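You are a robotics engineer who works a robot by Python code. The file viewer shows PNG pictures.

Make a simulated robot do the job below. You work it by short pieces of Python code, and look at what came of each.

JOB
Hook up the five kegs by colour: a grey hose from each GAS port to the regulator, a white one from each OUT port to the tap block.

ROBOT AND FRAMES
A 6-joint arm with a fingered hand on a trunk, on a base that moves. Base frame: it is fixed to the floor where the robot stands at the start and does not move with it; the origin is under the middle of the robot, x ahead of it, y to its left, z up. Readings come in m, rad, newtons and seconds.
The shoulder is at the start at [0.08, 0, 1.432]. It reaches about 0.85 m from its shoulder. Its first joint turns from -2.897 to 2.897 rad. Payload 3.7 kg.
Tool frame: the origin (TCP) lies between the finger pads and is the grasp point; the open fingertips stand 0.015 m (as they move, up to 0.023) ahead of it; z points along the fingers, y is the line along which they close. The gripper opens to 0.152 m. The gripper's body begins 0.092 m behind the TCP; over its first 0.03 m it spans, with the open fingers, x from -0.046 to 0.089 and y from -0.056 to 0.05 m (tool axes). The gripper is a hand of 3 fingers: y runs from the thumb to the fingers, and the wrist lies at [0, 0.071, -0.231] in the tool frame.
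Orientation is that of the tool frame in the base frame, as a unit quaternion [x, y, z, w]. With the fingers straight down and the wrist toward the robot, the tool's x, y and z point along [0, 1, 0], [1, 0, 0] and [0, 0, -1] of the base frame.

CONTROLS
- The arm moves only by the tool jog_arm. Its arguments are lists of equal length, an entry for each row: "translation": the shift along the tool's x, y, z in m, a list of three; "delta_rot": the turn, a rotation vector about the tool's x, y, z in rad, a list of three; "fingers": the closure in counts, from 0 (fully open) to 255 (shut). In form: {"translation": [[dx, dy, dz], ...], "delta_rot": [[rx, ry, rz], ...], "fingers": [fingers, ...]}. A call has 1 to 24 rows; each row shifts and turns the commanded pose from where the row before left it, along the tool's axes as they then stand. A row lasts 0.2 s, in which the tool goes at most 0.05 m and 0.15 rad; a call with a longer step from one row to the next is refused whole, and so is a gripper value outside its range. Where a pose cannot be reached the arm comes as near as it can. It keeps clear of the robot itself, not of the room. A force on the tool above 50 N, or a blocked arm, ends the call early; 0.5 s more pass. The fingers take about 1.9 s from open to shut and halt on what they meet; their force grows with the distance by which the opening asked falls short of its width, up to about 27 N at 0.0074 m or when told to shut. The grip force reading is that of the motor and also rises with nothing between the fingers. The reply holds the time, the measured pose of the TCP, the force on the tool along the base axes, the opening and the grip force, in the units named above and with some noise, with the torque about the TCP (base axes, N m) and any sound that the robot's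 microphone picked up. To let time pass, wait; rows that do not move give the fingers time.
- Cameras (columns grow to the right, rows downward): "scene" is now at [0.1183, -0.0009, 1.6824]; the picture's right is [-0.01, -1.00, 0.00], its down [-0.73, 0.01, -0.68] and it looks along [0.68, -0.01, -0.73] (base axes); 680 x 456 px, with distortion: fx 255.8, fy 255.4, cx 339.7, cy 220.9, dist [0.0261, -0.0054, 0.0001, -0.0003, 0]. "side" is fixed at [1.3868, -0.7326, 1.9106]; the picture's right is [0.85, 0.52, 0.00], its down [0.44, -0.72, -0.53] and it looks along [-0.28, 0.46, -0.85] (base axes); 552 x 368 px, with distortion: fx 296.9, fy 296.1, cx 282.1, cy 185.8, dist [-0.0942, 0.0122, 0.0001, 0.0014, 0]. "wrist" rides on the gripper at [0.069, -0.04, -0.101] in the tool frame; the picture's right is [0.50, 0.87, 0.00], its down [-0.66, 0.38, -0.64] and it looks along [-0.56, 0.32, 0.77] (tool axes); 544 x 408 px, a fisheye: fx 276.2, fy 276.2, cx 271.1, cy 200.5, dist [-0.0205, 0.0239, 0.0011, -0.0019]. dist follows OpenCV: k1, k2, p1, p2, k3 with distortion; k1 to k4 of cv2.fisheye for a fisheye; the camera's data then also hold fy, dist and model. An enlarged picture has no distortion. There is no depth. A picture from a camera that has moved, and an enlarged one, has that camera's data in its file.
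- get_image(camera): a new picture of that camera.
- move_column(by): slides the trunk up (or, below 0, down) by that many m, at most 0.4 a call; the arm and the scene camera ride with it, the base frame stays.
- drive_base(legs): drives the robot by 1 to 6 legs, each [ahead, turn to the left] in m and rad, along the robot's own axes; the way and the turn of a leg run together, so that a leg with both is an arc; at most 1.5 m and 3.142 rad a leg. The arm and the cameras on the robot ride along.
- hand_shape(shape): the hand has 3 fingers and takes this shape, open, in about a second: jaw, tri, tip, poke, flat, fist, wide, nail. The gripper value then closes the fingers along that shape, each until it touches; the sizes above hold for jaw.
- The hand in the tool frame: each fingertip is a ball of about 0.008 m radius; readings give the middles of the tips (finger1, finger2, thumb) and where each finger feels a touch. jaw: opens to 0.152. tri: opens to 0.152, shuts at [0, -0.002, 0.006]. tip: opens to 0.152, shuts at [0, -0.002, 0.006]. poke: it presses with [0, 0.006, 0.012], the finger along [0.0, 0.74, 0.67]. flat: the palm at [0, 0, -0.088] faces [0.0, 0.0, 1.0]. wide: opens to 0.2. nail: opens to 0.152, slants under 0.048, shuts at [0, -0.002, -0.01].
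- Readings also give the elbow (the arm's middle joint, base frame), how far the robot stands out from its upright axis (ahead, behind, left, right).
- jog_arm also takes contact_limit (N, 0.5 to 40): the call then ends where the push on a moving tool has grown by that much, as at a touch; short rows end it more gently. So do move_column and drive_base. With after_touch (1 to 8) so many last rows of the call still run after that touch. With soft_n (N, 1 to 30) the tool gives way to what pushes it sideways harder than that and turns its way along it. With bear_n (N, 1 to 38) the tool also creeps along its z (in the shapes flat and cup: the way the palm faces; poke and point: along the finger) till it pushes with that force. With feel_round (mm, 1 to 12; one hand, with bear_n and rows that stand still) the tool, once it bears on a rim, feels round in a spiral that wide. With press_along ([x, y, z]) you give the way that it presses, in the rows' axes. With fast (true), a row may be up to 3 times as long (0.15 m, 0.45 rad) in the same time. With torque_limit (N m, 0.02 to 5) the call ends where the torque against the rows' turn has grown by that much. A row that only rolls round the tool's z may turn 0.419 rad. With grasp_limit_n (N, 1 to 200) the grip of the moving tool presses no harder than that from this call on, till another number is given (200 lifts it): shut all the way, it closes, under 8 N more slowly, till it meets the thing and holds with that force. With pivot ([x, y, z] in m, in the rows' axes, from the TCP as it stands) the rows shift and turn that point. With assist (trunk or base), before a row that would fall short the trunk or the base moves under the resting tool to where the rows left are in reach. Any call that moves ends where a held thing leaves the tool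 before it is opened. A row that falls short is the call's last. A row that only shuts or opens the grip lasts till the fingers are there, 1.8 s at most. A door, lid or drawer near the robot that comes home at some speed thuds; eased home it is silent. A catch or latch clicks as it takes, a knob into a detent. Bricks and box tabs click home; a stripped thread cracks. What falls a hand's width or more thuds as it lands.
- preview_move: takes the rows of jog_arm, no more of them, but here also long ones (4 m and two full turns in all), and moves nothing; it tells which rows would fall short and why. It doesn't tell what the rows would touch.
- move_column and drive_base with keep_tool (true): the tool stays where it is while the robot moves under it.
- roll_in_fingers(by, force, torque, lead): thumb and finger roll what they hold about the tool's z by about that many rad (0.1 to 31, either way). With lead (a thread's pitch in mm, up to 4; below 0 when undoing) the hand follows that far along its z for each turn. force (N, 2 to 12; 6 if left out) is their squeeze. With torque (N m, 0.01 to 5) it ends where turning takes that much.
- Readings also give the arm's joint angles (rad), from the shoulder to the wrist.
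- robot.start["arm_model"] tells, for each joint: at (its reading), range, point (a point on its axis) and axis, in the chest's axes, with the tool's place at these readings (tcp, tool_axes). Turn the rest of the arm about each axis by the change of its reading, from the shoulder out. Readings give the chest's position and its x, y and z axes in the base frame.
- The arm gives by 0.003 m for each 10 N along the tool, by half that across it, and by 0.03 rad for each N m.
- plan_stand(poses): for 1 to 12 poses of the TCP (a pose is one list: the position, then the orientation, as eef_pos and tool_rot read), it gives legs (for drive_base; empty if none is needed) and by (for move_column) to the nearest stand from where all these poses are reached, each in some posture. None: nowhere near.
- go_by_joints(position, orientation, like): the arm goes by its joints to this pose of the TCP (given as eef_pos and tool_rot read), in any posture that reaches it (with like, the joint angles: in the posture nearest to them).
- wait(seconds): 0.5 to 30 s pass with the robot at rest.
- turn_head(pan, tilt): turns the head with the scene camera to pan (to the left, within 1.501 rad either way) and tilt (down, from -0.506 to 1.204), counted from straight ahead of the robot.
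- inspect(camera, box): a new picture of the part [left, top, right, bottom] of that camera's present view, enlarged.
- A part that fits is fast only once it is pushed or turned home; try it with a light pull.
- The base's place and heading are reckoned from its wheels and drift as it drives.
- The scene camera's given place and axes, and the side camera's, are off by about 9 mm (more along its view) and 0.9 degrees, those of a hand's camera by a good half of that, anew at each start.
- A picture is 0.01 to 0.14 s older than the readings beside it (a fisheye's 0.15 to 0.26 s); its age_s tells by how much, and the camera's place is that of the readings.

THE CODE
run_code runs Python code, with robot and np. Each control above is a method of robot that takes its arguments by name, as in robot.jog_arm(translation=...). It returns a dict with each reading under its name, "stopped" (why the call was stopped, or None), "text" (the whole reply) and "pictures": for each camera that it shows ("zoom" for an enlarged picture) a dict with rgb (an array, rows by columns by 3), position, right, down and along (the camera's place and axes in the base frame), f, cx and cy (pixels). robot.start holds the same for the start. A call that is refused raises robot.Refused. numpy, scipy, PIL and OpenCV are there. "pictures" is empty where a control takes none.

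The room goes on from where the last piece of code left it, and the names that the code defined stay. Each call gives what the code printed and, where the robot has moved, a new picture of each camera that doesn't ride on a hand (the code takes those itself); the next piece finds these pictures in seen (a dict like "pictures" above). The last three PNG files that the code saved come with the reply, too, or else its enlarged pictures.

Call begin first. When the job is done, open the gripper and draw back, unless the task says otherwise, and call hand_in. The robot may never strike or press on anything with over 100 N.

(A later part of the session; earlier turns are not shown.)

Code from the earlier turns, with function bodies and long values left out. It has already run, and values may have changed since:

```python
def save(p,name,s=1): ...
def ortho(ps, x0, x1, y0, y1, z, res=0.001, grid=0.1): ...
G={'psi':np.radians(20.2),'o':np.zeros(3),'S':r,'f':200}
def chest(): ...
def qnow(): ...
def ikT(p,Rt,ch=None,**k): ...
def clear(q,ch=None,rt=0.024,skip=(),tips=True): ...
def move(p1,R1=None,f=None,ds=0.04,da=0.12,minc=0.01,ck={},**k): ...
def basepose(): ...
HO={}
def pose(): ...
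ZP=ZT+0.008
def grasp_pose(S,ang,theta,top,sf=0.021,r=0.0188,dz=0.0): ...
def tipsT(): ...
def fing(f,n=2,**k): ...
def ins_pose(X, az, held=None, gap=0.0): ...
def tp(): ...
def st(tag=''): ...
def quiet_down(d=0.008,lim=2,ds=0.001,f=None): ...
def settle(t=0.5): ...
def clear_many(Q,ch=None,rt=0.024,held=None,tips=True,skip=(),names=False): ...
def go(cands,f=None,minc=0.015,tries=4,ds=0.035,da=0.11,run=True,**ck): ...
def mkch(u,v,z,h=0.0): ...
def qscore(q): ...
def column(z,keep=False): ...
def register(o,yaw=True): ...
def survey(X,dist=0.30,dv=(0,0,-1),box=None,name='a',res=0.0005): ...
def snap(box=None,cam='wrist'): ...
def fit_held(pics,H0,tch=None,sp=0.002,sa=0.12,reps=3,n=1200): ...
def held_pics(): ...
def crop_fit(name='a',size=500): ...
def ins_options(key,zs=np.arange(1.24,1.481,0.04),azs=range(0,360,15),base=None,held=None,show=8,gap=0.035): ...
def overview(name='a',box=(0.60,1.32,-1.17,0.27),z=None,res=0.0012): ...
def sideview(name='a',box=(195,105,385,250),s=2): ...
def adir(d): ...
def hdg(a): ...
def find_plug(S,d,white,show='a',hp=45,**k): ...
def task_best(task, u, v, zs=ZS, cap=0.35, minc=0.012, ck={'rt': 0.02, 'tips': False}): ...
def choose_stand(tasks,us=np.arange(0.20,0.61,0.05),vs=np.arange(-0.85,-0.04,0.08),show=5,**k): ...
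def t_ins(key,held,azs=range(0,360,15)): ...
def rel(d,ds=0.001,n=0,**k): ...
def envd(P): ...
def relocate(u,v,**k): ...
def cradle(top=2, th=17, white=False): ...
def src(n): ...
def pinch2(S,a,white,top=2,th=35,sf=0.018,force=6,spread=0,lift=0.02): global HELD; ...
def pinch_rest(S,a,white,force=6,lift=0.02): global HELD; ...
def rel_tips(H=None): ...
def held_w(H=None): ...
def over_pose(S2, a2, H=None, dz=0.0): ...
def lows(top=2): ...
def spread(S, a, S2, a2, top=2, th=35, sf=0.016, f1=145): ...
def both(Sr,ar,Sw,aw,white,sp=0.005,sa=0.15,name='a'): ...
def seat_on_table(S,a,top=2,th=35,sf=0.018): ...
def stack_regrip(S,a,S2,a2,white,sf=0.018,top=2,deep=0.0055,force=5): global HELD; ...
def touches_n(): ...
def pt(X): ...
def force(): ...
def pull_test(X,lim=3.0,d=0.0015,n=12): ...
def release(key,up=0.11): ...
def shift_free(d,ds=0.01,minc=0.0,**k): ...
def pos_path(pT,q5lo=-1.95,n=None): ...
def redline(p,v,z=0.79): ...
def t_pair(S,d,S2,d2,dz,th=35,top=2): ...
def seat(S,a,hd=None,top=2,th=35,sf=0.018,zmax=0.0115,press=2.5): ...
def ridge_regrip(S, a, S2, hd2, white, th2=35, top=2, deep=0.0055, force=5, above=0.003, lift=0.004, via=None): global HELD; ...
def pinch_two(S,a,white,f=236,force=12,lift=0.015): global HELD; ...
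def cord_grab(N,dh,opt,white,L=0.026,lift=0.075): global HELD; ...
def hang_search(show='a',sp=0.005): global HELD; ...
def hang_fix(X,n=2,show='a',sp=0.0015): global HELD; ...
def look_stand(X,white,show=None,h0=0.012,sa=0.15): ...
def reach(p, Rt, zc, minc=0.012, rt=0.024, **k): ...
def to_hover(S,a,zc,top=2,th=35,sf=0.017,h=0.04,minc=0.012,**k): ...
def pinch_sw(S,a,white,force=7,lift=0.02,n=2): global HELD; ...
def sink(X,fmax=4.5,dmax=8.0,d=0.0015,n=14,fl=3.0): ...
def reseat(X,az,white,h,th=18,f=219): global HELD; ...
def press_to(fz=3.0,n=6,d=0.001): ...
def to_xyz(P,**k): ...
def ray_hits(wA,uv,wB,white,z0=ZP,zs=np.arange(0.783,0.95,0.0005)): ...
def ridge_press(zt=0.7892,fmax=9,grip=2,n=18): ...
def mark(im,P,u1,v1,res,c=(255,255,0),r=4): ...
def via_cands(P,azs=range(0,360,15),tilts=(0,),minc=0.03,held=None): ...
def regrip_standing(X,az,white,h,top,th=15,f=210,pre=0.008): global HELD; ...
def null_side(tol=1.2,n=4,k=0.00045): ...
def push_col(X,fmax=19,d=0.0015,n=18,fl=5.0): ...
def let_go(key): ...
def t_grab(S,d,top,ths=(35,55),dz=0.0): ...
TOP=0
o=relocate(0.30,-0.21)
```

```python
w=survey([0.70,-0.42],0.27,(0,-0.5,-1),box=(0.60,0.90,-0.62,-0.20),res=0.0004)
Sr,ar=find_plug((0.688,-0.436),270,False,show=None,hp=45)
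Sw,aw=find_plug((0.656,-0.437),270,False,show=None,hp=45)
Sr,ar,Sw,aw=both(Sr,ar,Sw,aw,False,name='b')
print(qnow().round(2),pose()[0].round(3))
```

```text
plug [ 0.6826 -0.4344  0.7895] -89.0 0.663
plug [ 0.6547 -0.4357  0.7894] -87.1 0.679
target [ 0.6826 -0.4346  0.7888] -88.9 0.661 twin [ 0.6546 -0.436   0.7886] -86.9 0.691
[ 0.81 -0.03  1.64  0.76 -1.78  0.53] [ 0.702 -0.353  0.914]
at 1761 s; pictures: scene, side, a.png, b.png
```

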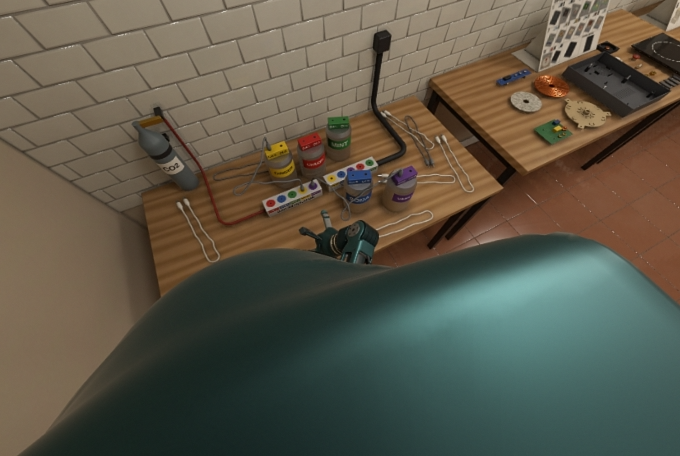

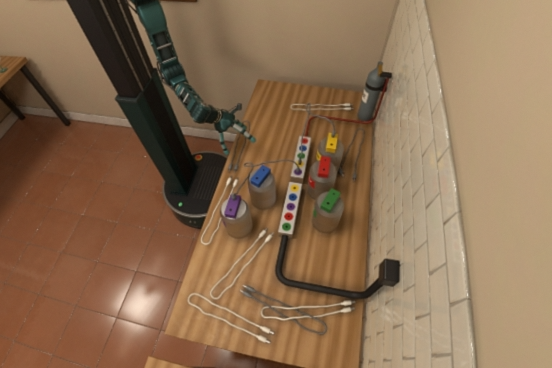

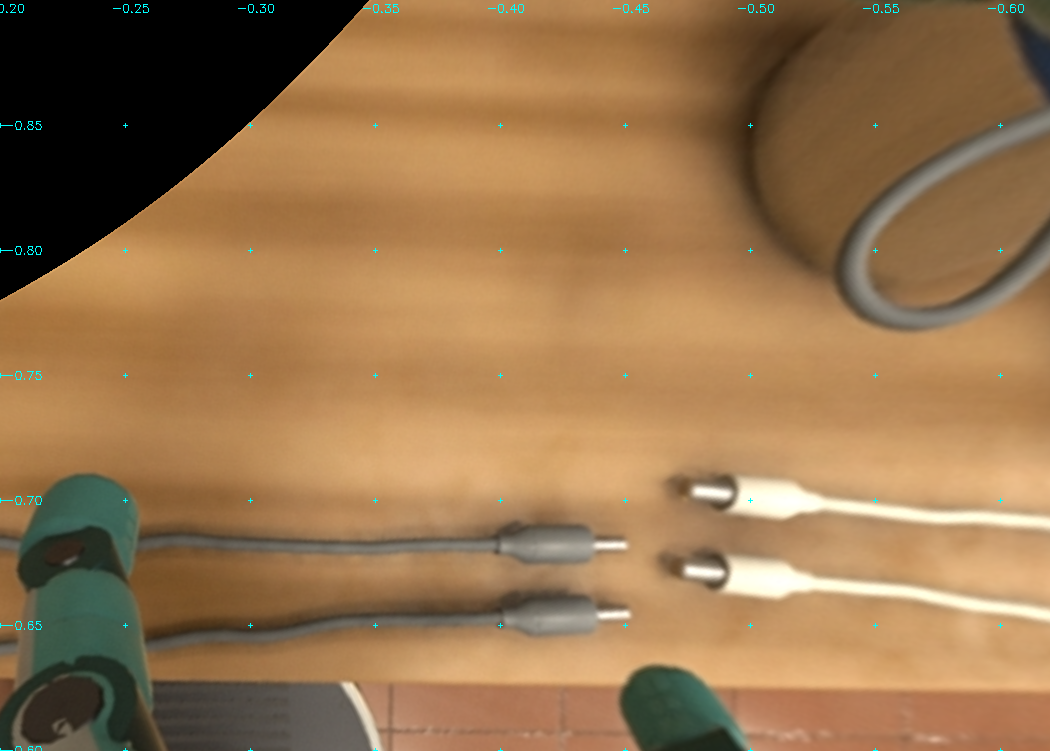

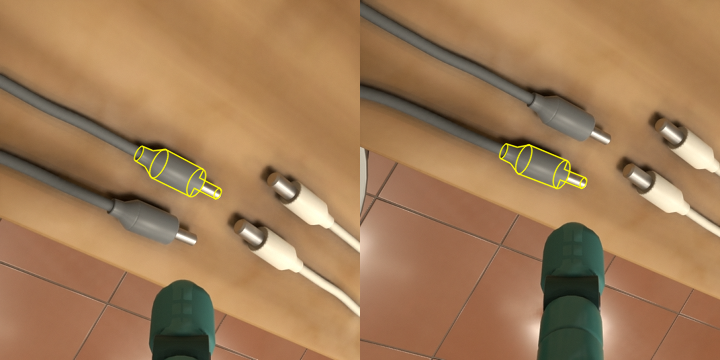

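```python
def tip_pose(X,hd,top,th,side):
    # pose that puts the low tip on `side` (+1 left, -1 right of heading) at X, for the present finger closure
    _,Rt=grasp_pose(np.zeros(3),np.radians(hd),np.radians(th),top); T=np.array(G['S']['fingertips'])@Rt.T; l=adir(hd+90)
    i=max(lows(top),key=lambda i:side*(T[i]@l)); return np.array(X)-T[i],Rt,i
def shove(X,hd,top,th,side,d,zt=0.7915,lim=1.5,cl=4,up=0.025):
    G['top']=top; p,Rt,i=tip_pose([X[0],X[1],0.812],hd,top,th,side)
    move(p,Rt,minc=-1,ds=0.01); settle(); e=np.array([X[0],X[1],0])-tipsT()[i]*[1,1,0]
    if np.abs(e).max()>0.0008: rel(e,0.003,n=2)
    quiet_down(tipsT()[i,2]-zt,lim,0.002); st('down')
    if tipsT()[i,2]>0.7995: print('HIGH'); return False
    r=rel(d,0.004,contact_limit=cl); st('pushed')
    rel(-np.array(d)/np.linalg.norm(d)*0.002,0.002); rel([0,0,up],0.008); settle(); return True
fing(219)
mid=(Sr+Sw)/2-ar*0.011
p,Rt,i=tip_pose([mid[0],mid[1],0.83],271,0,55,-1); print(i,p)
for zc in (1.48,1.44,1.40,1.36):
    c,C=chest(); ch=(np.array([c[0],c[1],zc]),C)
    print(zc,[(q.round(2).tolist(),round(qscore(q),2),clear(q,ch,rt=0.02,tips=False)) for pp in (p-[0,0,0.04],p+[0.06,0,-0.04]) for q in ikT(pp,Rt,ch) if q[4]<0])
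```

```text
1 [ 0.68374256 -0.42785486  0.84012276]
1.48 [([0.48, 0.01, 1.18, 0.18, -0.58, 1.84], np.float64(0.38), (0.0241, 'table', 'f2m')), ([0.4, 0.2, 0.93, 0.1, -0.51, 1.97], np.float64(0.31), (0.0241, 'table', 'f2m'))]
1.44 [([0.48, -0.04, 1.41, 0.14, -0.75, 1.88], np.float64(0.55), (0.0241, 'table', 'f2m')), ([0.4, 0.13, 1.2, 0.08, -0.71, 2.0], np.float64(0.51), (0.0241, 'table', 'f2m'))]
1.4 [([0.48, -0.08, 1.6, 0.12, -0.91, 1.91], np.float64(0.71), (0.0241, 'table', 'f2m')), ([0.4, 0.09, 1.41, 0.06, -0.88, 2.01], np.float64(0.67), (0.0241, 'table', 'f2m'))]
1.36 [([0.48, -0.09, 1.76, 0.11, -1.06, 1.93], np.float64(0.8), (0.0242, 'table', 'f2m')), ([0.4, 0.07, 1.58, 0.06, -1.03, 2.03], np.float64(0.79), (0.0241, 'table', 'f2m'))]
at 1763 s; pictures: scene, side
```

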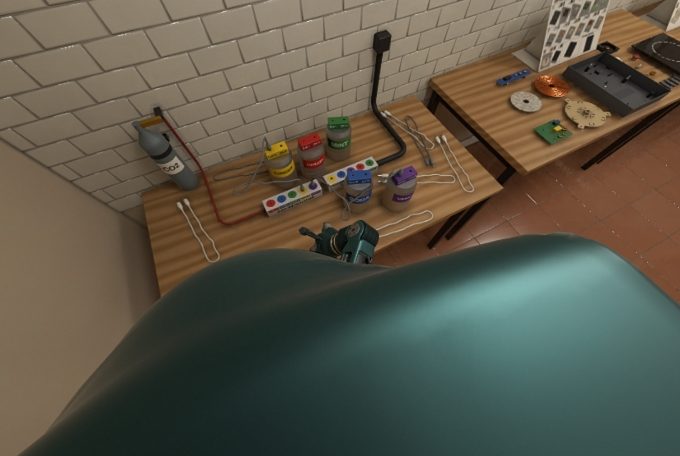

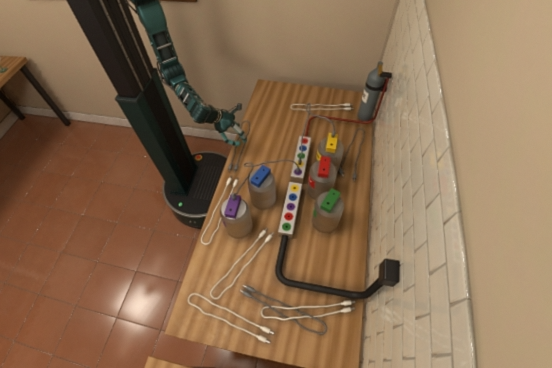

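```python
G['top']=0
reach(p,Rt,1.40); 
Sr,ar,Sw,aw=both(Sr,ar,Sw,aw,False,name='b'); print(tipsT().round(4))
```

```text
posture [[0.48, -0.09, 1.76, 0.11, -1.06, 1.93]]
target [ 0.683  -0.4361  0.7885] -88.9 0.439 twin [ 0.6554 -0.437   0.7889] -87.2 0.634
[[ 0.6848 -0.4464  0.8465]
 [ 0.6667 -0.424   0.8298]
 [ 0.6995 -0.4222  0.8301]]
at 1769 s; pictures: scene, side, b.png
```

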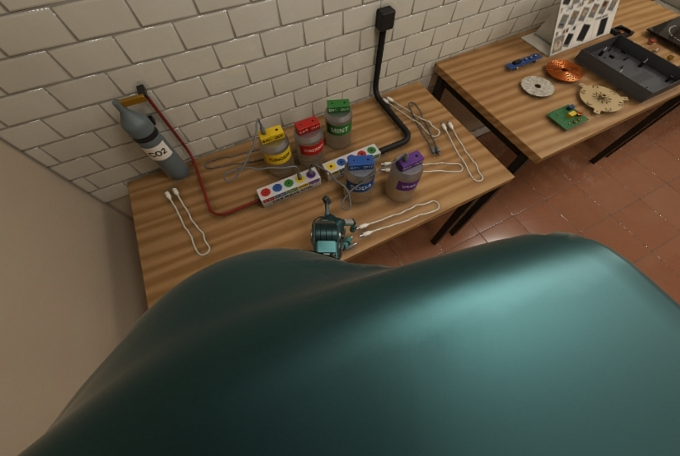

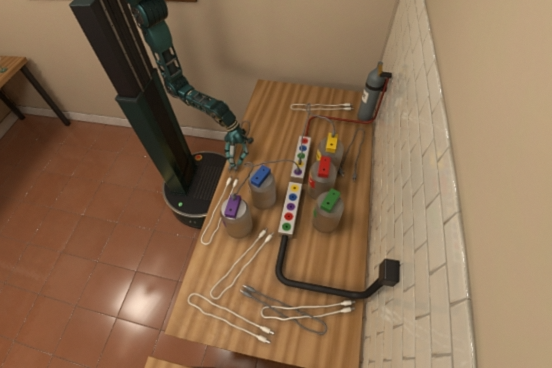

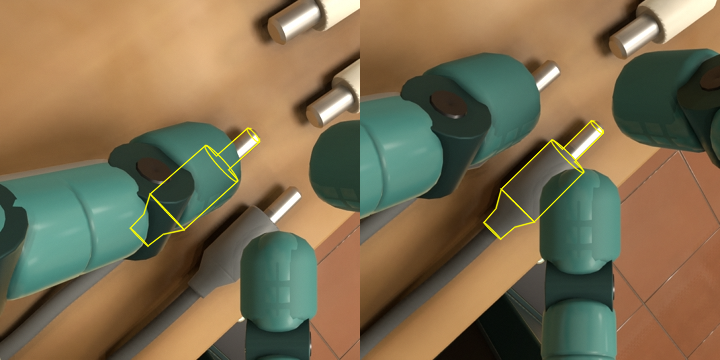

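```python
mid=(Sr+Sw)/2-ar*0.011
ok=shove(mid,271,0,55,-1,[0.055,0,0])
fing(170); settle(); w=snap(); save(ortho([w],0.62,0.82,-0.54,-0.30,ZP,0.0004,0.05),'a')
```

```text
down z 0.8069 tipz [0.8129 0.7968 0.7965] r [0.0187 0.018  0.0187] tz [0.0057 0.006  0.0055] [False, False, False] chord None 0.0221 0.0 [-0.2, 0.5, 0.2]
pushed z 0.8072 tipz [0.8133 0.7951 0.7969] r [0.0187 0.0184 0.0187] tz [0.0057 0.008  0.0055] [False, False, False] chord None 0.021 0.1 [-1.1, -0.5, 0.4]
at 1781 s; pictures: scene, side, a.png
```

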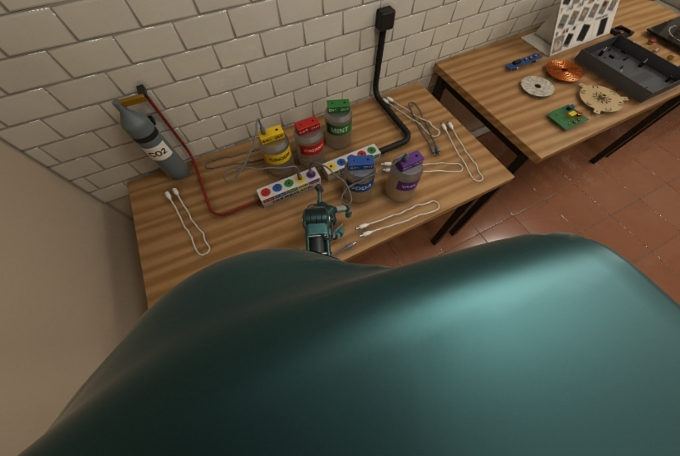

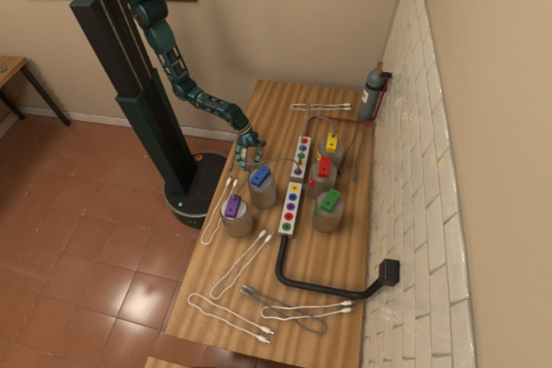

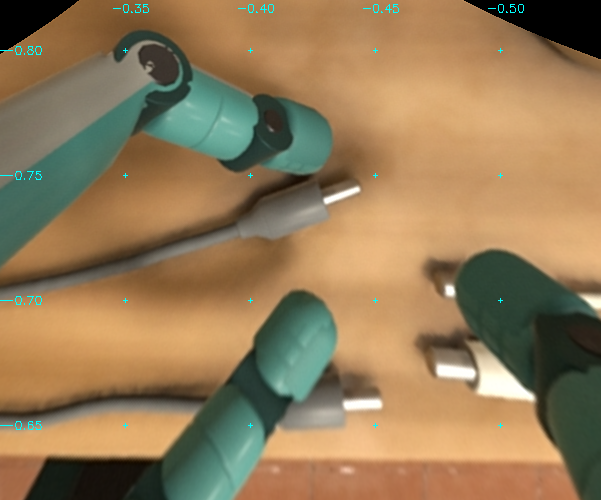

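```python
Sr,ar=find_plug((0.741,-0.430),286,False,show=None,hp=70)
fing(219)
ok=shove([0.660-0.021,-0.438+0.013],271,0,55,-1,[0.005+0.027,0,0],zt=0.792)
fing(150); settle(); w=snap(); save(ortho([w],0.62,0.82,-0.54,-0.30,ZP,0.0004,0.05),'a')
```

```text
plug [ 0.7404 -0.4294  0.7884] -70.3 0.722
down z 0.8025 tipz [0.8075 0.7918 0.7921] r [0.0178 0.0196 0.0194] tz [0.0064 0.0063 0.0058] [False, False, False] chord None 0.0213 0.1 [0.7, 0.3, -0.4]
pushed z 0.8029 tipz [0.8079 0.7922 0.7925] r [0.0178 0.0196 0.0194] tz [0.0064 0.0063 0.0058] [False, False, False] chord None 0.0213 0.0 [0.2, 0.8, -0.7]
at 1794 s; pictures: scene, side, a.png
```

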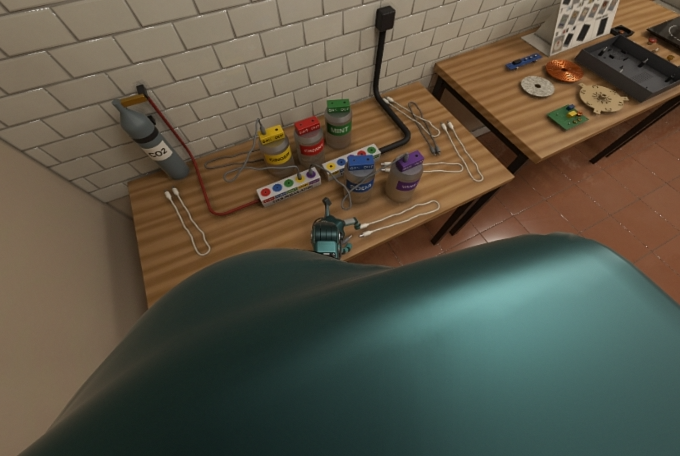

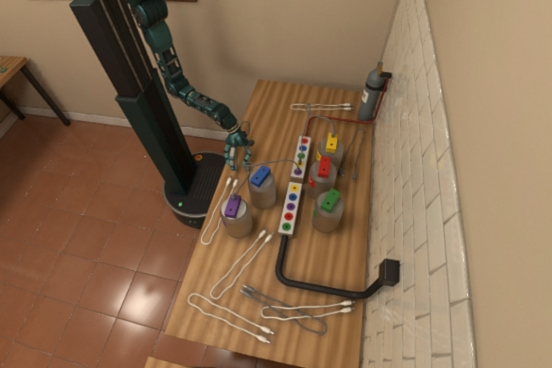

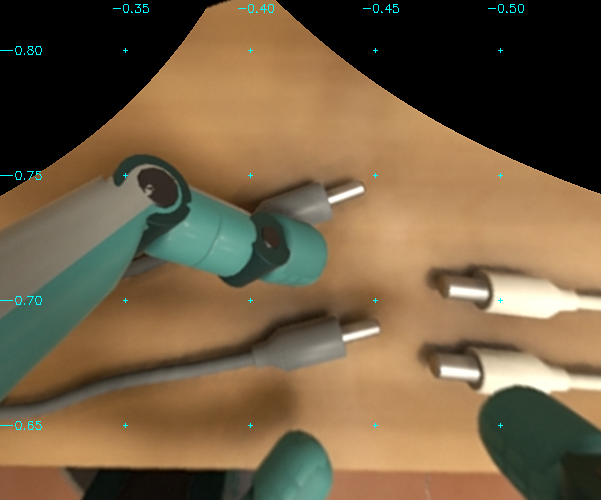

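```python
Sw,aw=find_plug((0.686,-0.437),283,False,show=None,hp=70)
b=basepose()
for top in (0,2):
    print(top,task_best(t_pair(Sr,hdg(ar),Sw,hdg(aw),0.0156,top=top),b[0],b[1])[:3])
    ins_options('regB',held=cradle(top,15),show=4)
```

```text
plug [ 0.6855 -0.4365  0.7881] -75.8 0.693
0 (0.3, 0, 1.28)
(np.float64(1.24), 150, np.float64(0.32), (0.0346, 'blocks', 'f1m'), [-0.02, 0.88, 1.06, -0.84, -1.68, -1.66])
(np.float64(1.24), 165, np.float64(0.45), (0.0379, 'blocks', 'f1m'), [0.01, 0.8, 1.24, -0.74, -1.56, -1.92])
(np.float64(1.24), 180, np.float64(0.56), (0.0391, 'blocks', 'f1m'), [0.06, 0.74, 1.36, -0.57, -1.44, -2.17])
(np.float64(1.24), 195, np.float64(0.57), (0.0333, 'kegY', 'tk1'), [0.12, 0.71, 1.43, -0.36, -1.35, -2.43])
2 (0.3, 2, 1.24)
at 1794 s; pictures: 2636_zoom.png
```

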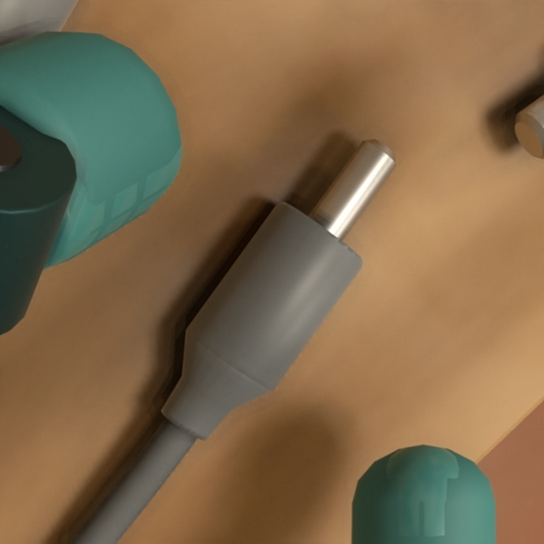

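```python
def show_opts(task,zs=(1.48,1.44,1.40,1.36,1.32,1.28,1.24),rt=0.02):
    c,C=chest()
    for t in task:
        for zc in zs:
            ch=(np.array([c[0],c[1],zc]),C); Q=[[q for q in ikT(pp,Rt,ch) if q[4]<0] for pp,Rt in t[1]]
            if not all(Q): continue
            Q=np.array([q[0] for q in Q]); print(t[0],zc,round(min(qscore(q) for q in Q),2),clear_many(Q,ch,rt=rt,tips=False,names=True)[:3],Q[0].round(2),Q[-1].round(2))
show_opts(t_pair(Sr,hdg(ar),Sw,hdg(aw),0.0156,top=0))
```

```text
0 1.48 -0.03 (0.0095, 'table', 'f2m') [ 0.29  0.06  0.89 -0.28 -0.17  1.97] [ 0.32 -0.1   1.15 -0.34 -0.28  2.07]
0 1.44 0.17 (0.0095, 'table', 'f2m') [ 0.29 -0.03  1.19 -0.13 -0.37  1.81] [ 0.32 -0.17  1.4  -0.22 -0.45  1.93]
0 1.4 0.34 (0.0095, 'table', 'f2m') [ 0.29 -0.09  1.42 -0.09 -0.54  1.77] [ 0.32 -0.22  1.6  -0.16 -0.6   1.88]
0 1.36 0.5 (0.0095, 'table', 'f2m') [ 0.29 -0.13  1.62 -0.07 -0.7   1.75] [ 0.32 -0.25  1.78 -0.14 -0.75  1.84]
0 1.32 0.51 (0.0095, 'table', 'f2m') [ 0.29 -0.14  1.79 -0.06 -0.85  1.73] [ 0.32 -0.26  1.95 -0.12 -0.9   1.81]
0 1.28 0.37 (0.0095, 'table', 'f2m') [ 0.29 -0.14  1.94 -0.05 -1.    1.72] [ 0.32 -0.25  2.09 -0.11 -1.05  1.79]
0 1.24 0.25 (0.0095, 'table', 'f2m') [ 0.29 -0.12  2.07 -0.05 -1.16  1.71] [ 0.32 -0.23  2.23 -0.1  -1.21  1.77]
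at 1794 s; pictures: none, as the robot has not moved
```

```python
to_hover(Sr,ar,1.36,top=0)
fing(150); settle()
Sr,ar,Sw,aw=both(Sr,ar,Sw,aw,False,name='b')
```

```text
posture [[0.3, -0.14, 1.78, -0.05, -0.85, 1.72]]
target [ 0.74   -0.4294  0.7886] -69.8 0.679 twin [ 0.6863 -0.435   0.789 ] -75.9 0.501
at 1802 s; pictures: scene, side, b.png
```

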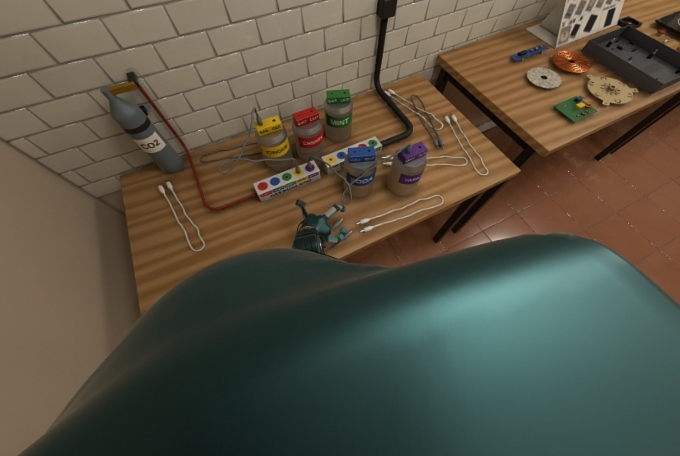

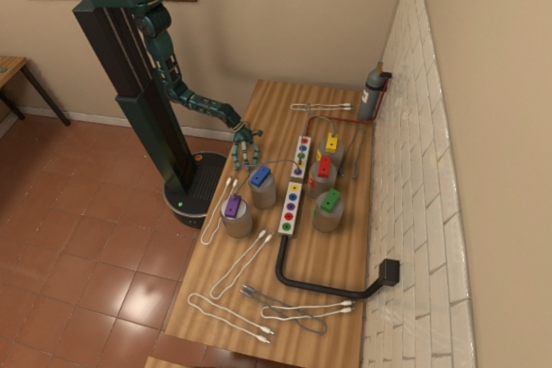

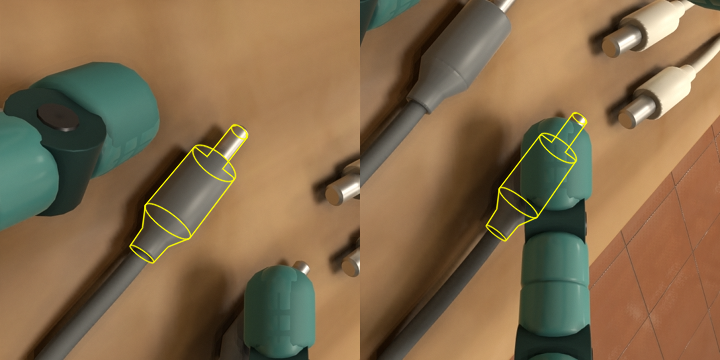

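```python
Sw=np.array([0.6856,-0.4362,ZP]); aw=adir(-75.8)
ok=seat(Sr,ar,top=0)
save(snap([185,105,385,305]),'a')
```

```text
208 z 0.8024 tipz [0.8162 0.79   0.7901] r [0.0212 0.0219 0.0214] tz [0.0062 0.0061 0.0059] [False, False, True] chord None 0.0285 0.1 [0.0, -0.5, 1.6]
219 z 0.7996 tipz [0.8111 0.7894 0.7889] r [0.0181 0.0172 0.0184] tz [0.0058 0.0048 0.0046] [False, True, True] chord 23.7 0.0215 0.9 [-0.3, -0.2, 4.1]
at 1813 s; pictures: scene, side, a.png
```

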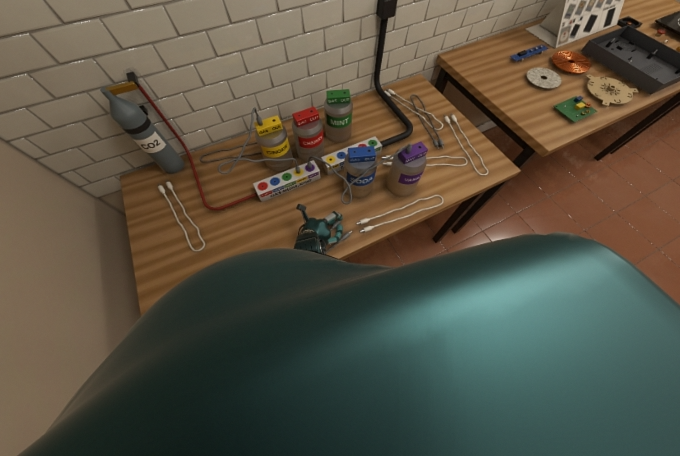

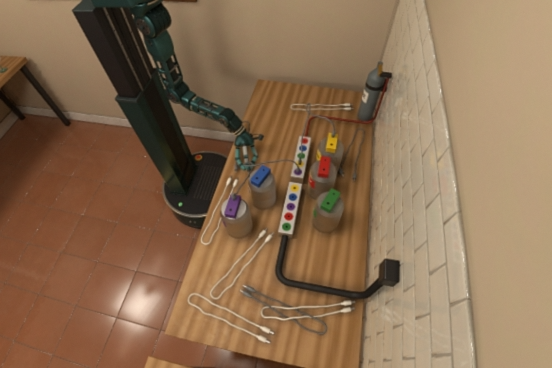

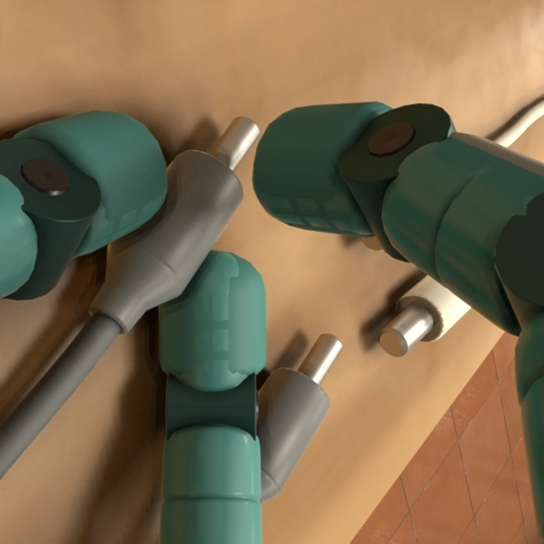

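```python
S2,a2=find_plug(Sw,hdg(aw),False,show=None,hp=70,sp=0.002,sa=0.05)
if np.linalg.norm(S2-Sw)<0.003: Sw=(Sw+S2)/2
ok=stack_regrip(Sr,ar,Sw,aw,False,top=0)
if ok and touches_n()>=2:
    fing(255,5,grasp_limit_n=200); st('shut')
    HELD=fit_held(held_pics(),cradle(0,22),tp()); rel_tips(); crop_fit('b')
```

```text
plug [ 0.686  -0.4349  0.788 ] -75.3 0.567
pinched z 0.7988 tipz [0.8065 0.7897 0.7901] r [0.0115 0.0161 0.0158] tz [0.0031 0.0046 0.0046] [False, True, True] chord 18.7 0.0207 4.9 [0.6, 0.0, 4.0]
over twin z 0.8143 tipz [0.8223 0.8053 0.8035] r [0.0126 0.0161 0.0171] tz [0.0041 0.0046 0.006 ] [False, True, True] chord 14.1 0.0187 2.7 [0.1, -0.4, 0.3]
215 z 0.8142 tipz [0.8251 0.803  0.803 ] r [0.0167 0.0193 0.0189] tz [0.0047 0.0058 0.0056] [False, False, False] chord None 0.0221 0.1 [-0.4, -0.9, -0.8]
low z 0.8108 tipz [0.8238 0.7995 0.7995] r [0.02   0.0196 0.0191] tz [0.006  0.0062 0.0061] [False, False, False] chord None 0.0244 0.0 [0.2, 0.3, -0.2]
10 N z 0.8105 tipz [0.8175 0.8008 0.8005] r [0.012  0.016  0.0149] tz [0.005  0.006  0.0063] [True, True, True] chord 15.9 0.0149 7.6 [0.7, 0.2, -0.1]
up z 0.8223 tipz [0.8293 0.813  0.8128] r [0.012  0.0143 0.0155] tz [0.005  0.0063 0.0056] [True, True, True] chord 16.1 0.0146 10.3 [-0.4, 0.4, 0.3]
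shut z 0.8225 tipz [0.8286 0.8132 0.814 ] r [0.0108 0.0148 0.0133] tz [0.0049 0.0048 0.0046] [True, True, True] chord 17.0 0.0147 27.1 [-0.5, 0.2, 0.1]
held [ 0.9  3.5 17.9] [0.338 0.316 0.886] th 27.6 score 0.445 off [2.7 0.2]
tips (behind shoulder, left, up) mm [[8.1, 0.7, 13.3], [15.5, -11.3, -4.3], [17.6, 12.2, -1.9]]
at 1822 s; pictures: scene, side, a.png, b.png
```

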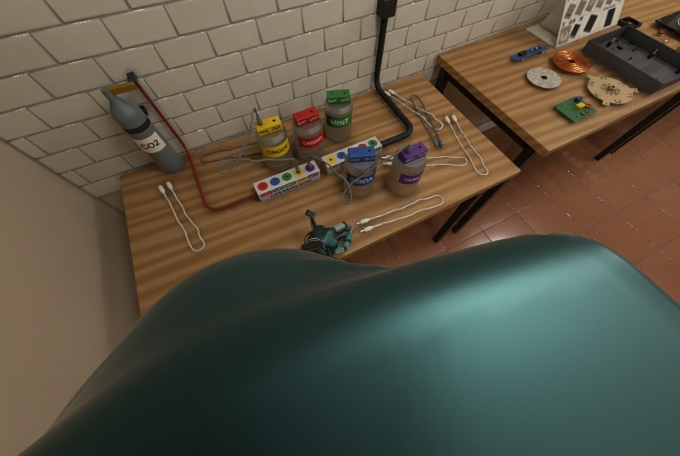

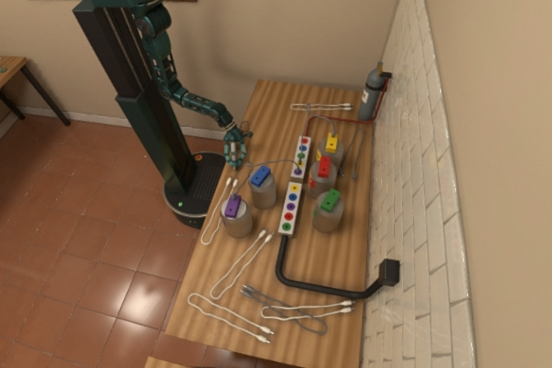

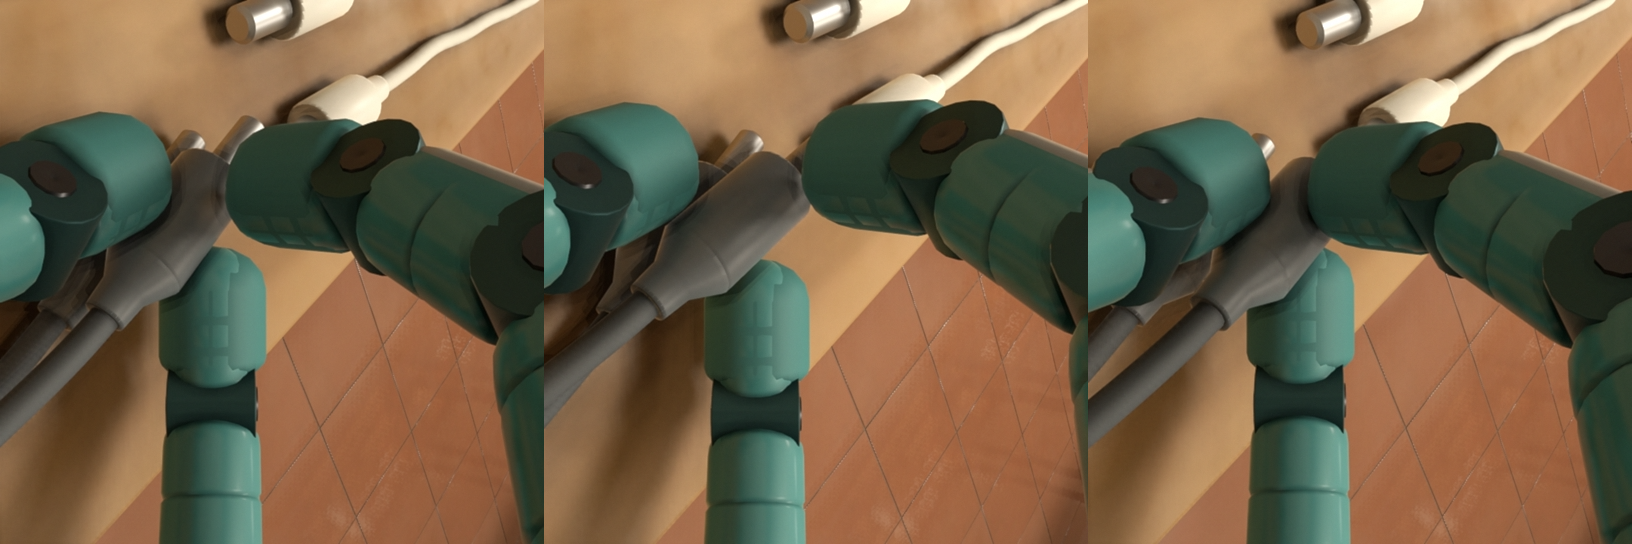

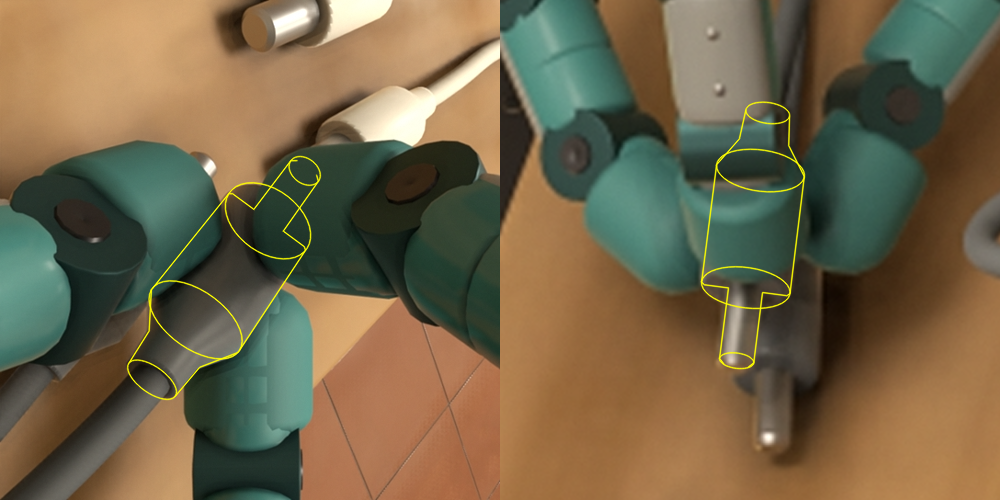

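```python
move(pose()[0]+[0.0,0,0.06],minc=-1,ds=0.01); settle(2); st('up')
HELD=fit_held(held_pics(),HELD,tp()); rel_tips()
ins_options('regB',show=8)
sc=snap([180,90,400,240],'scene'); sd=snap([250,95,370,195],'side'); save(sc,'a',1); save(sd,'b',2)
```

```text
up z 0.8828 tipz [0.8889 0.8734 0.8743] r [0.0108 0.0148 0.0133] tz [0.0049 0.0048 0.0046] [True, True, True] chord 16.5 0.0147 27.2 [-0.2, 0.4, 0.0]
held [ 0.8  3.1 17.5] [0.312 0.313 0.897] th 26.2 score 0.492 off [ 2.  -0.3]
tips (behind shoulder, left, up) mm [[7.9, 0.3, 13.2], [14.8, -11.6, -4.6], [17.2, 11.8, -2.2]]
(np.float64(1.24), 135, np.float64(0.37), (0.0264, 'blocks', 'f1m'), [-0.1, 0.8, 1.12, -1.05, -1.64, -1.57])
(np.float64(1.24), 150, np.float64(0.54), (0.0315, 'blocks', 'f1m'), [-0.06, 0.68, 1.36, -0.93, -1.47, -1.82])
(np.float64(1.24), 165, np.float64(0.68), (0.0336, 'blocks', 'f1m'), [0.01, 0.59, 1.52, -0.73, -1.31, -2.07])
(np.float64(1.24), 180, np.float64(0.65), (0.0324, 'blocks', 'f1m'), [0.09, 0.55, 1.61, -0.45, -1.18, -2.35])
(np.float64(1.24), 195, np.float64(0.34), (0.028, 'blocks', 'f1m'), [0.19, 0.54, 1.62, -0.12, -1.1, -2.66])
(np.float64(1.36), 225, np.float64(0.27), (0.017, 'blocks', 'f1m'), [0.35, 0.58, 1.09, 0.7, -0.81, 2.68])
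(np.float64(1.24), 240, np.float64(0.34), (0.0093, 'plugregY', 'f1k1'), [0.4, 0.75, 1.21, 0.79, -1.23, 2.66])
(np.float64(1.24), 120, np.float64(-0.01), (0.0201, 'blocks', 'f1m'), [-0.11, 0.98, 0.73, -1.08, -1.78, -1.26])
at 1826 s; pictures: scene, side, a.png, b.png
```

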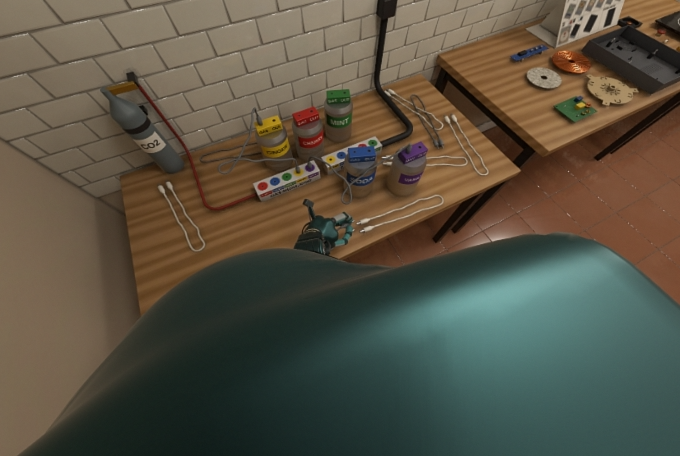

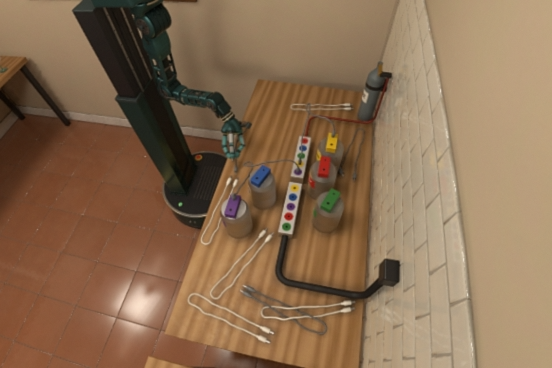

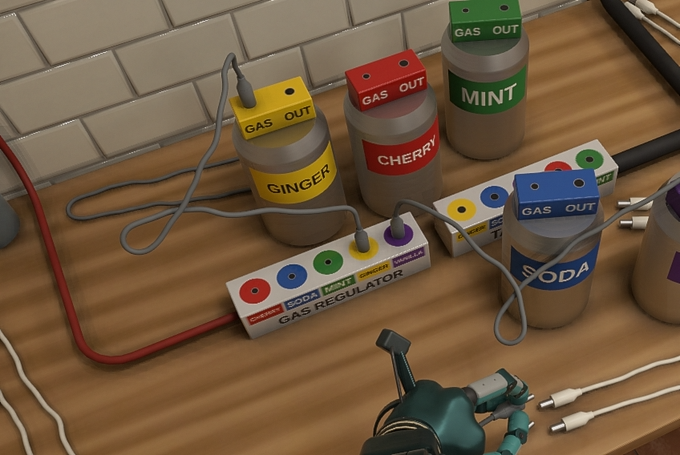

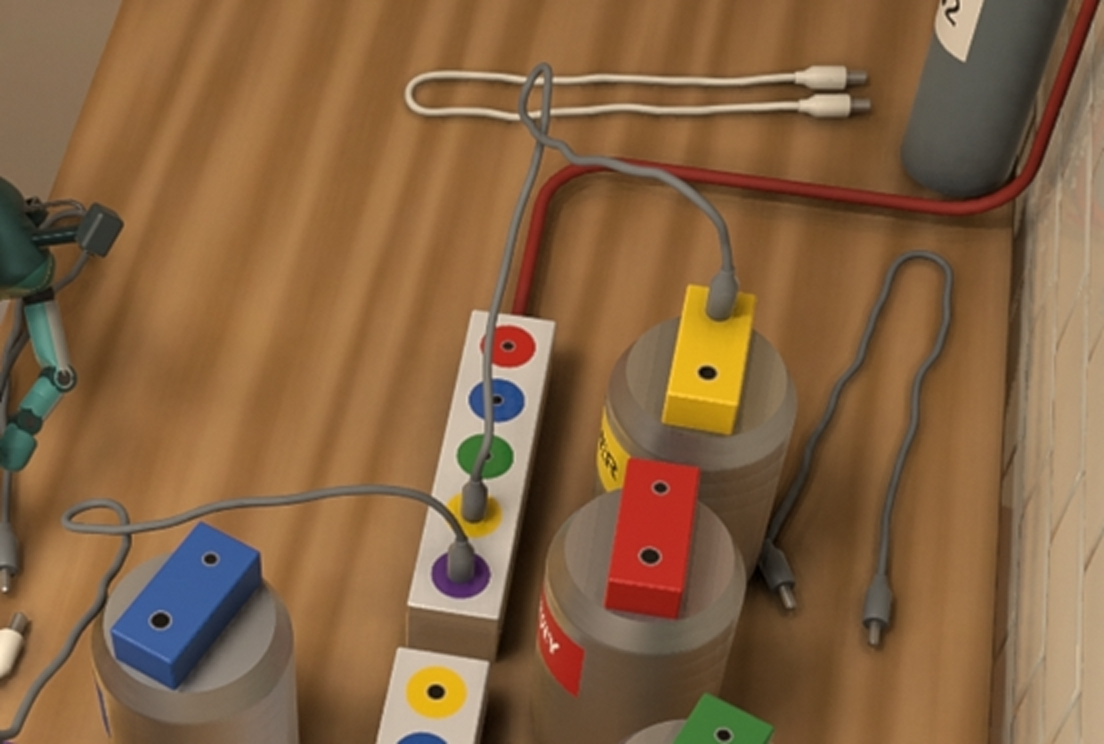

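```python
print(G['S'].get('trunk travel left (down, up)'))
G['target']='regB'
move(pose()[0]+[0.04,0.12,0.0],minc=0.01,ds=0.02); 
column(1.28,keep=True); st('col')
az=165
p,Rt=ins_pose(HO['regB']+[-0.07,0,0],np.radians(az),gap=0.03)
move(p,Rt,ds=0.02,da=0.06,minc=0.01); settle(); st('via'); print(qnow().round(2))
sideview('a',(215,95,365,215))
```

```text
[-0.722, 0.118]
col z 0.8825 tipz [0.8885 0.873  0.874 ] r [0.0108 0.0148 0.0133] tz [0.0049 0.0048 0.0046] [True, True, True] chord 16.0 0.0146 27.4 [0.1, -1.1, 0.5]
Traceback (most recent call last):
  File "code236", line 7, in <module>
    move(p,Rt,ds=0.02,da=0.06,minc=0.01); settle(); st('via'); print(qnow().round(2))
    ~~~~^^^^^^^^^^^^^^^^^^^^^^^^^^^^^^^^
  File "code9", line 90, in move
    if qs is None or wv[0]<minc: raise Exception('path bad %s'%(wv,))
                                 ^^^^^^^^^^^^^^^^^^^^^^^^^^^^^^^^^^^^
Exception: path bad ('limit', 15, array([-0.08,  0.17,  2.02, -0.52, -1.34,  3.02]))
at 1830 s; pictures: scene, side
```

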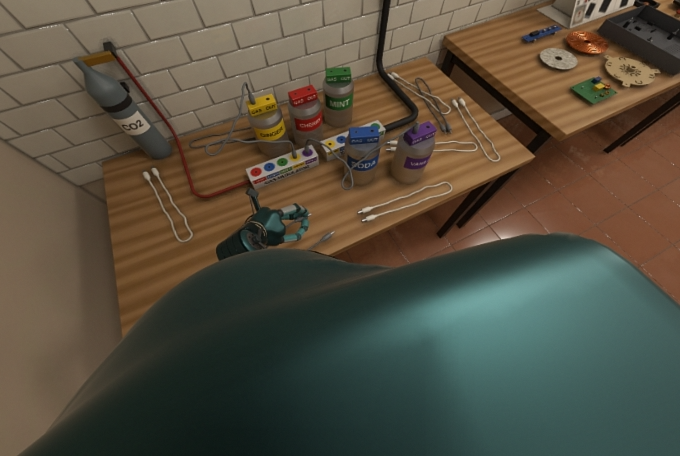

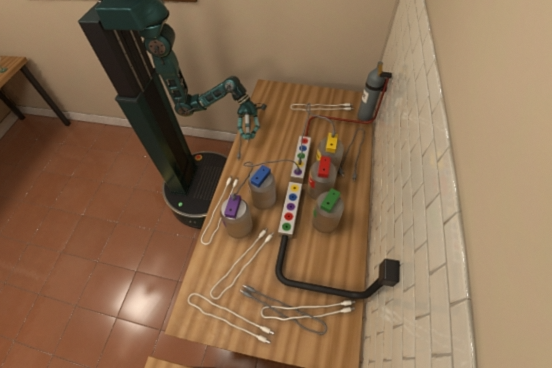

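```python
def ins_list(key,azs,zs=(1.28,1.32,1.36,1.40,1.44),held=None,base=None,gap=0.03,smin=0.1,cmin=0.006):
    c,C=chest()
    for az in azs:
        best=[]
        for z in zs:
            ch=(np.array([c[0],c[1],z]),C) if base is None else mkch(base[0],base[1],z)
            A=[[q for q in ikT(*ins_pose(HO[key],np.radians(az),held,gap=g),ch) if q[4]<0] for g in (0.0,gap)]
            if not(A[0] and A[1]) or np.abs(A[0][0]-A[1][0]).max()>0.8: continue
            Q=np.array([A[0][0],A[1][0]]); ch2=(ch[0]-[0,0,0.015],ch[1]); cl=clear_many(Q[:1],ch2,rt=0.02,tips=False,names=True); s=min(qscore(q) for q in Q)
            if s>smin and cl[0]>cmin: best.append((round(float(s),2),z,cl[:3],Q[0].round(2).tolist()))
        for x in sorted(best,reverse=True)[:2]: print(az,x)
print(qnow().round(2))
HELD=fit_held(held_pics(),HELD,tp()); rel_tips()
ins_list('regB',range(200,265,10))
```

```text
[-0.21 -0.08  2.2  -0.45 -1.46  2.2 ]
held [ 0.7  3.  17.4] [0.285 0.312 0.906] th 25.0 score 0.486 off [ 1.8 -0.2]
tips (behind shoulder, left, up) mm [[8.0, 0.2, 13.1], [14.2, -11.8, -5.0], [17.0, 11.6, -2.5]]
200 (0.17, 1.28, (0.0258, 'blocks', 'f1m'), [0.22, 0.48, 1.43, 0.02, -0.86, -2.83])
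200 (0.16, 1.36, (0.0258, 'blocks', 'f1m'), [0.22, 0.47, 1.16, 0.03, -0.57, -2.85])
220 (0.24, 1.36, (0.0191, 'blocks', 'f1m'), [0.32, 0.56, 0.99, 0.7, -0.67, 2.65])
220 (0.2, 1.4, (0.0191, 'blocks', 'f1m'), [0.32, 0.61, 0.74, 0.91, -0.53, 2.39])
230 (0.38, 1.32, (0.0184, 'blocks', 'f1m'), [0.36, 0.63, 1.02, 0.79, -0.89, 2.52])
230 (0.28, 1.28, (0.0184, 'blocks', 'f1m'), [0.36, 0.63, 1.17, 0.72, -1.0, 2.65])
240 (0.38, 1.28, (0.0079, 'plugregY', 'f1k1'), [0.39, 0.72, 1.0, 0.87, -1.08, 2.42])
240 (0.26, 1.32, (0.0079, 'plugregY', 'f1k1'), [0.39, 0.73, 0.82, 0.95, -0.98, 2.26])
at 1830 s; pictures: 2692_zoom.png, 2694_zoom.png
```

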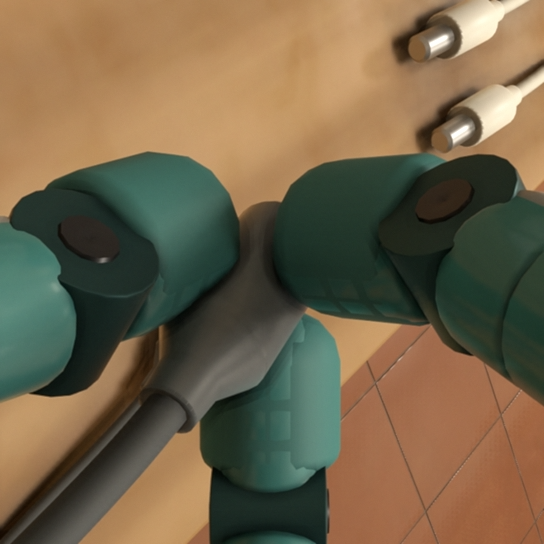

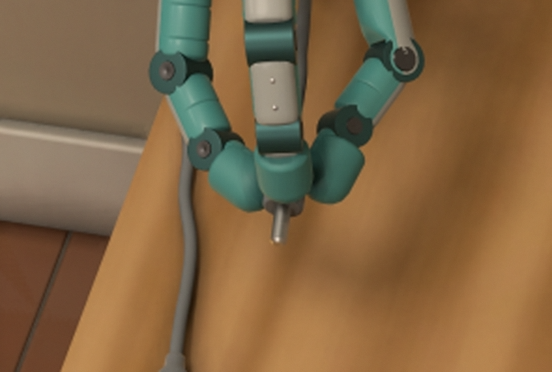

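```python
column(1.32,keep=True); az=230
p,Rt=ins_pose(HO['regB']+[-0.07,0.02,0],np.radians(az),gap=0.035)
c=[q for q in ikT(p,Rt) if q[4]<0]; print(c)
go(c,held=HELD,rt=0.018,ds=0.02,da=0.07,minc=0.015); settle(); st('via'); print(qnow().round(2))
HELD=fit_held(held_pics(),HELD,tp()); rel_tips()
sideview('a',(215,95,365,215)); save(snap(),'b')
```

```text
[array([ 0.37236148,  0.39440683,  1.5565262 ,  0.6707274 , -1.12075802,
        2.75034604])]
via z 0.8974 tipz [0.8885 0.8941 0.8975] r [0.0108 0.0142 0.0143] tz [0.0049 0.0048 0.0048] [True, True, True] chord 15.5 0.0147 26.6 [-0.8, 0.4, -1.2]
[ 0.37  0.4   1.55  0.68 -1.12  2.75]
held [ 0.3  2.9 17.4] [0.262 0.315 0.912] th 24.2 score 0.442 off [ 0.4 -0.6]
tips (behind shoulder, left, up) mm [[8.1, 0.1, 13.3], [13.2, -12.0, -3.6], [17.0, 12.6, -2.6]]
at 1836 s; pictures: scene, side, a.png, b.png
```

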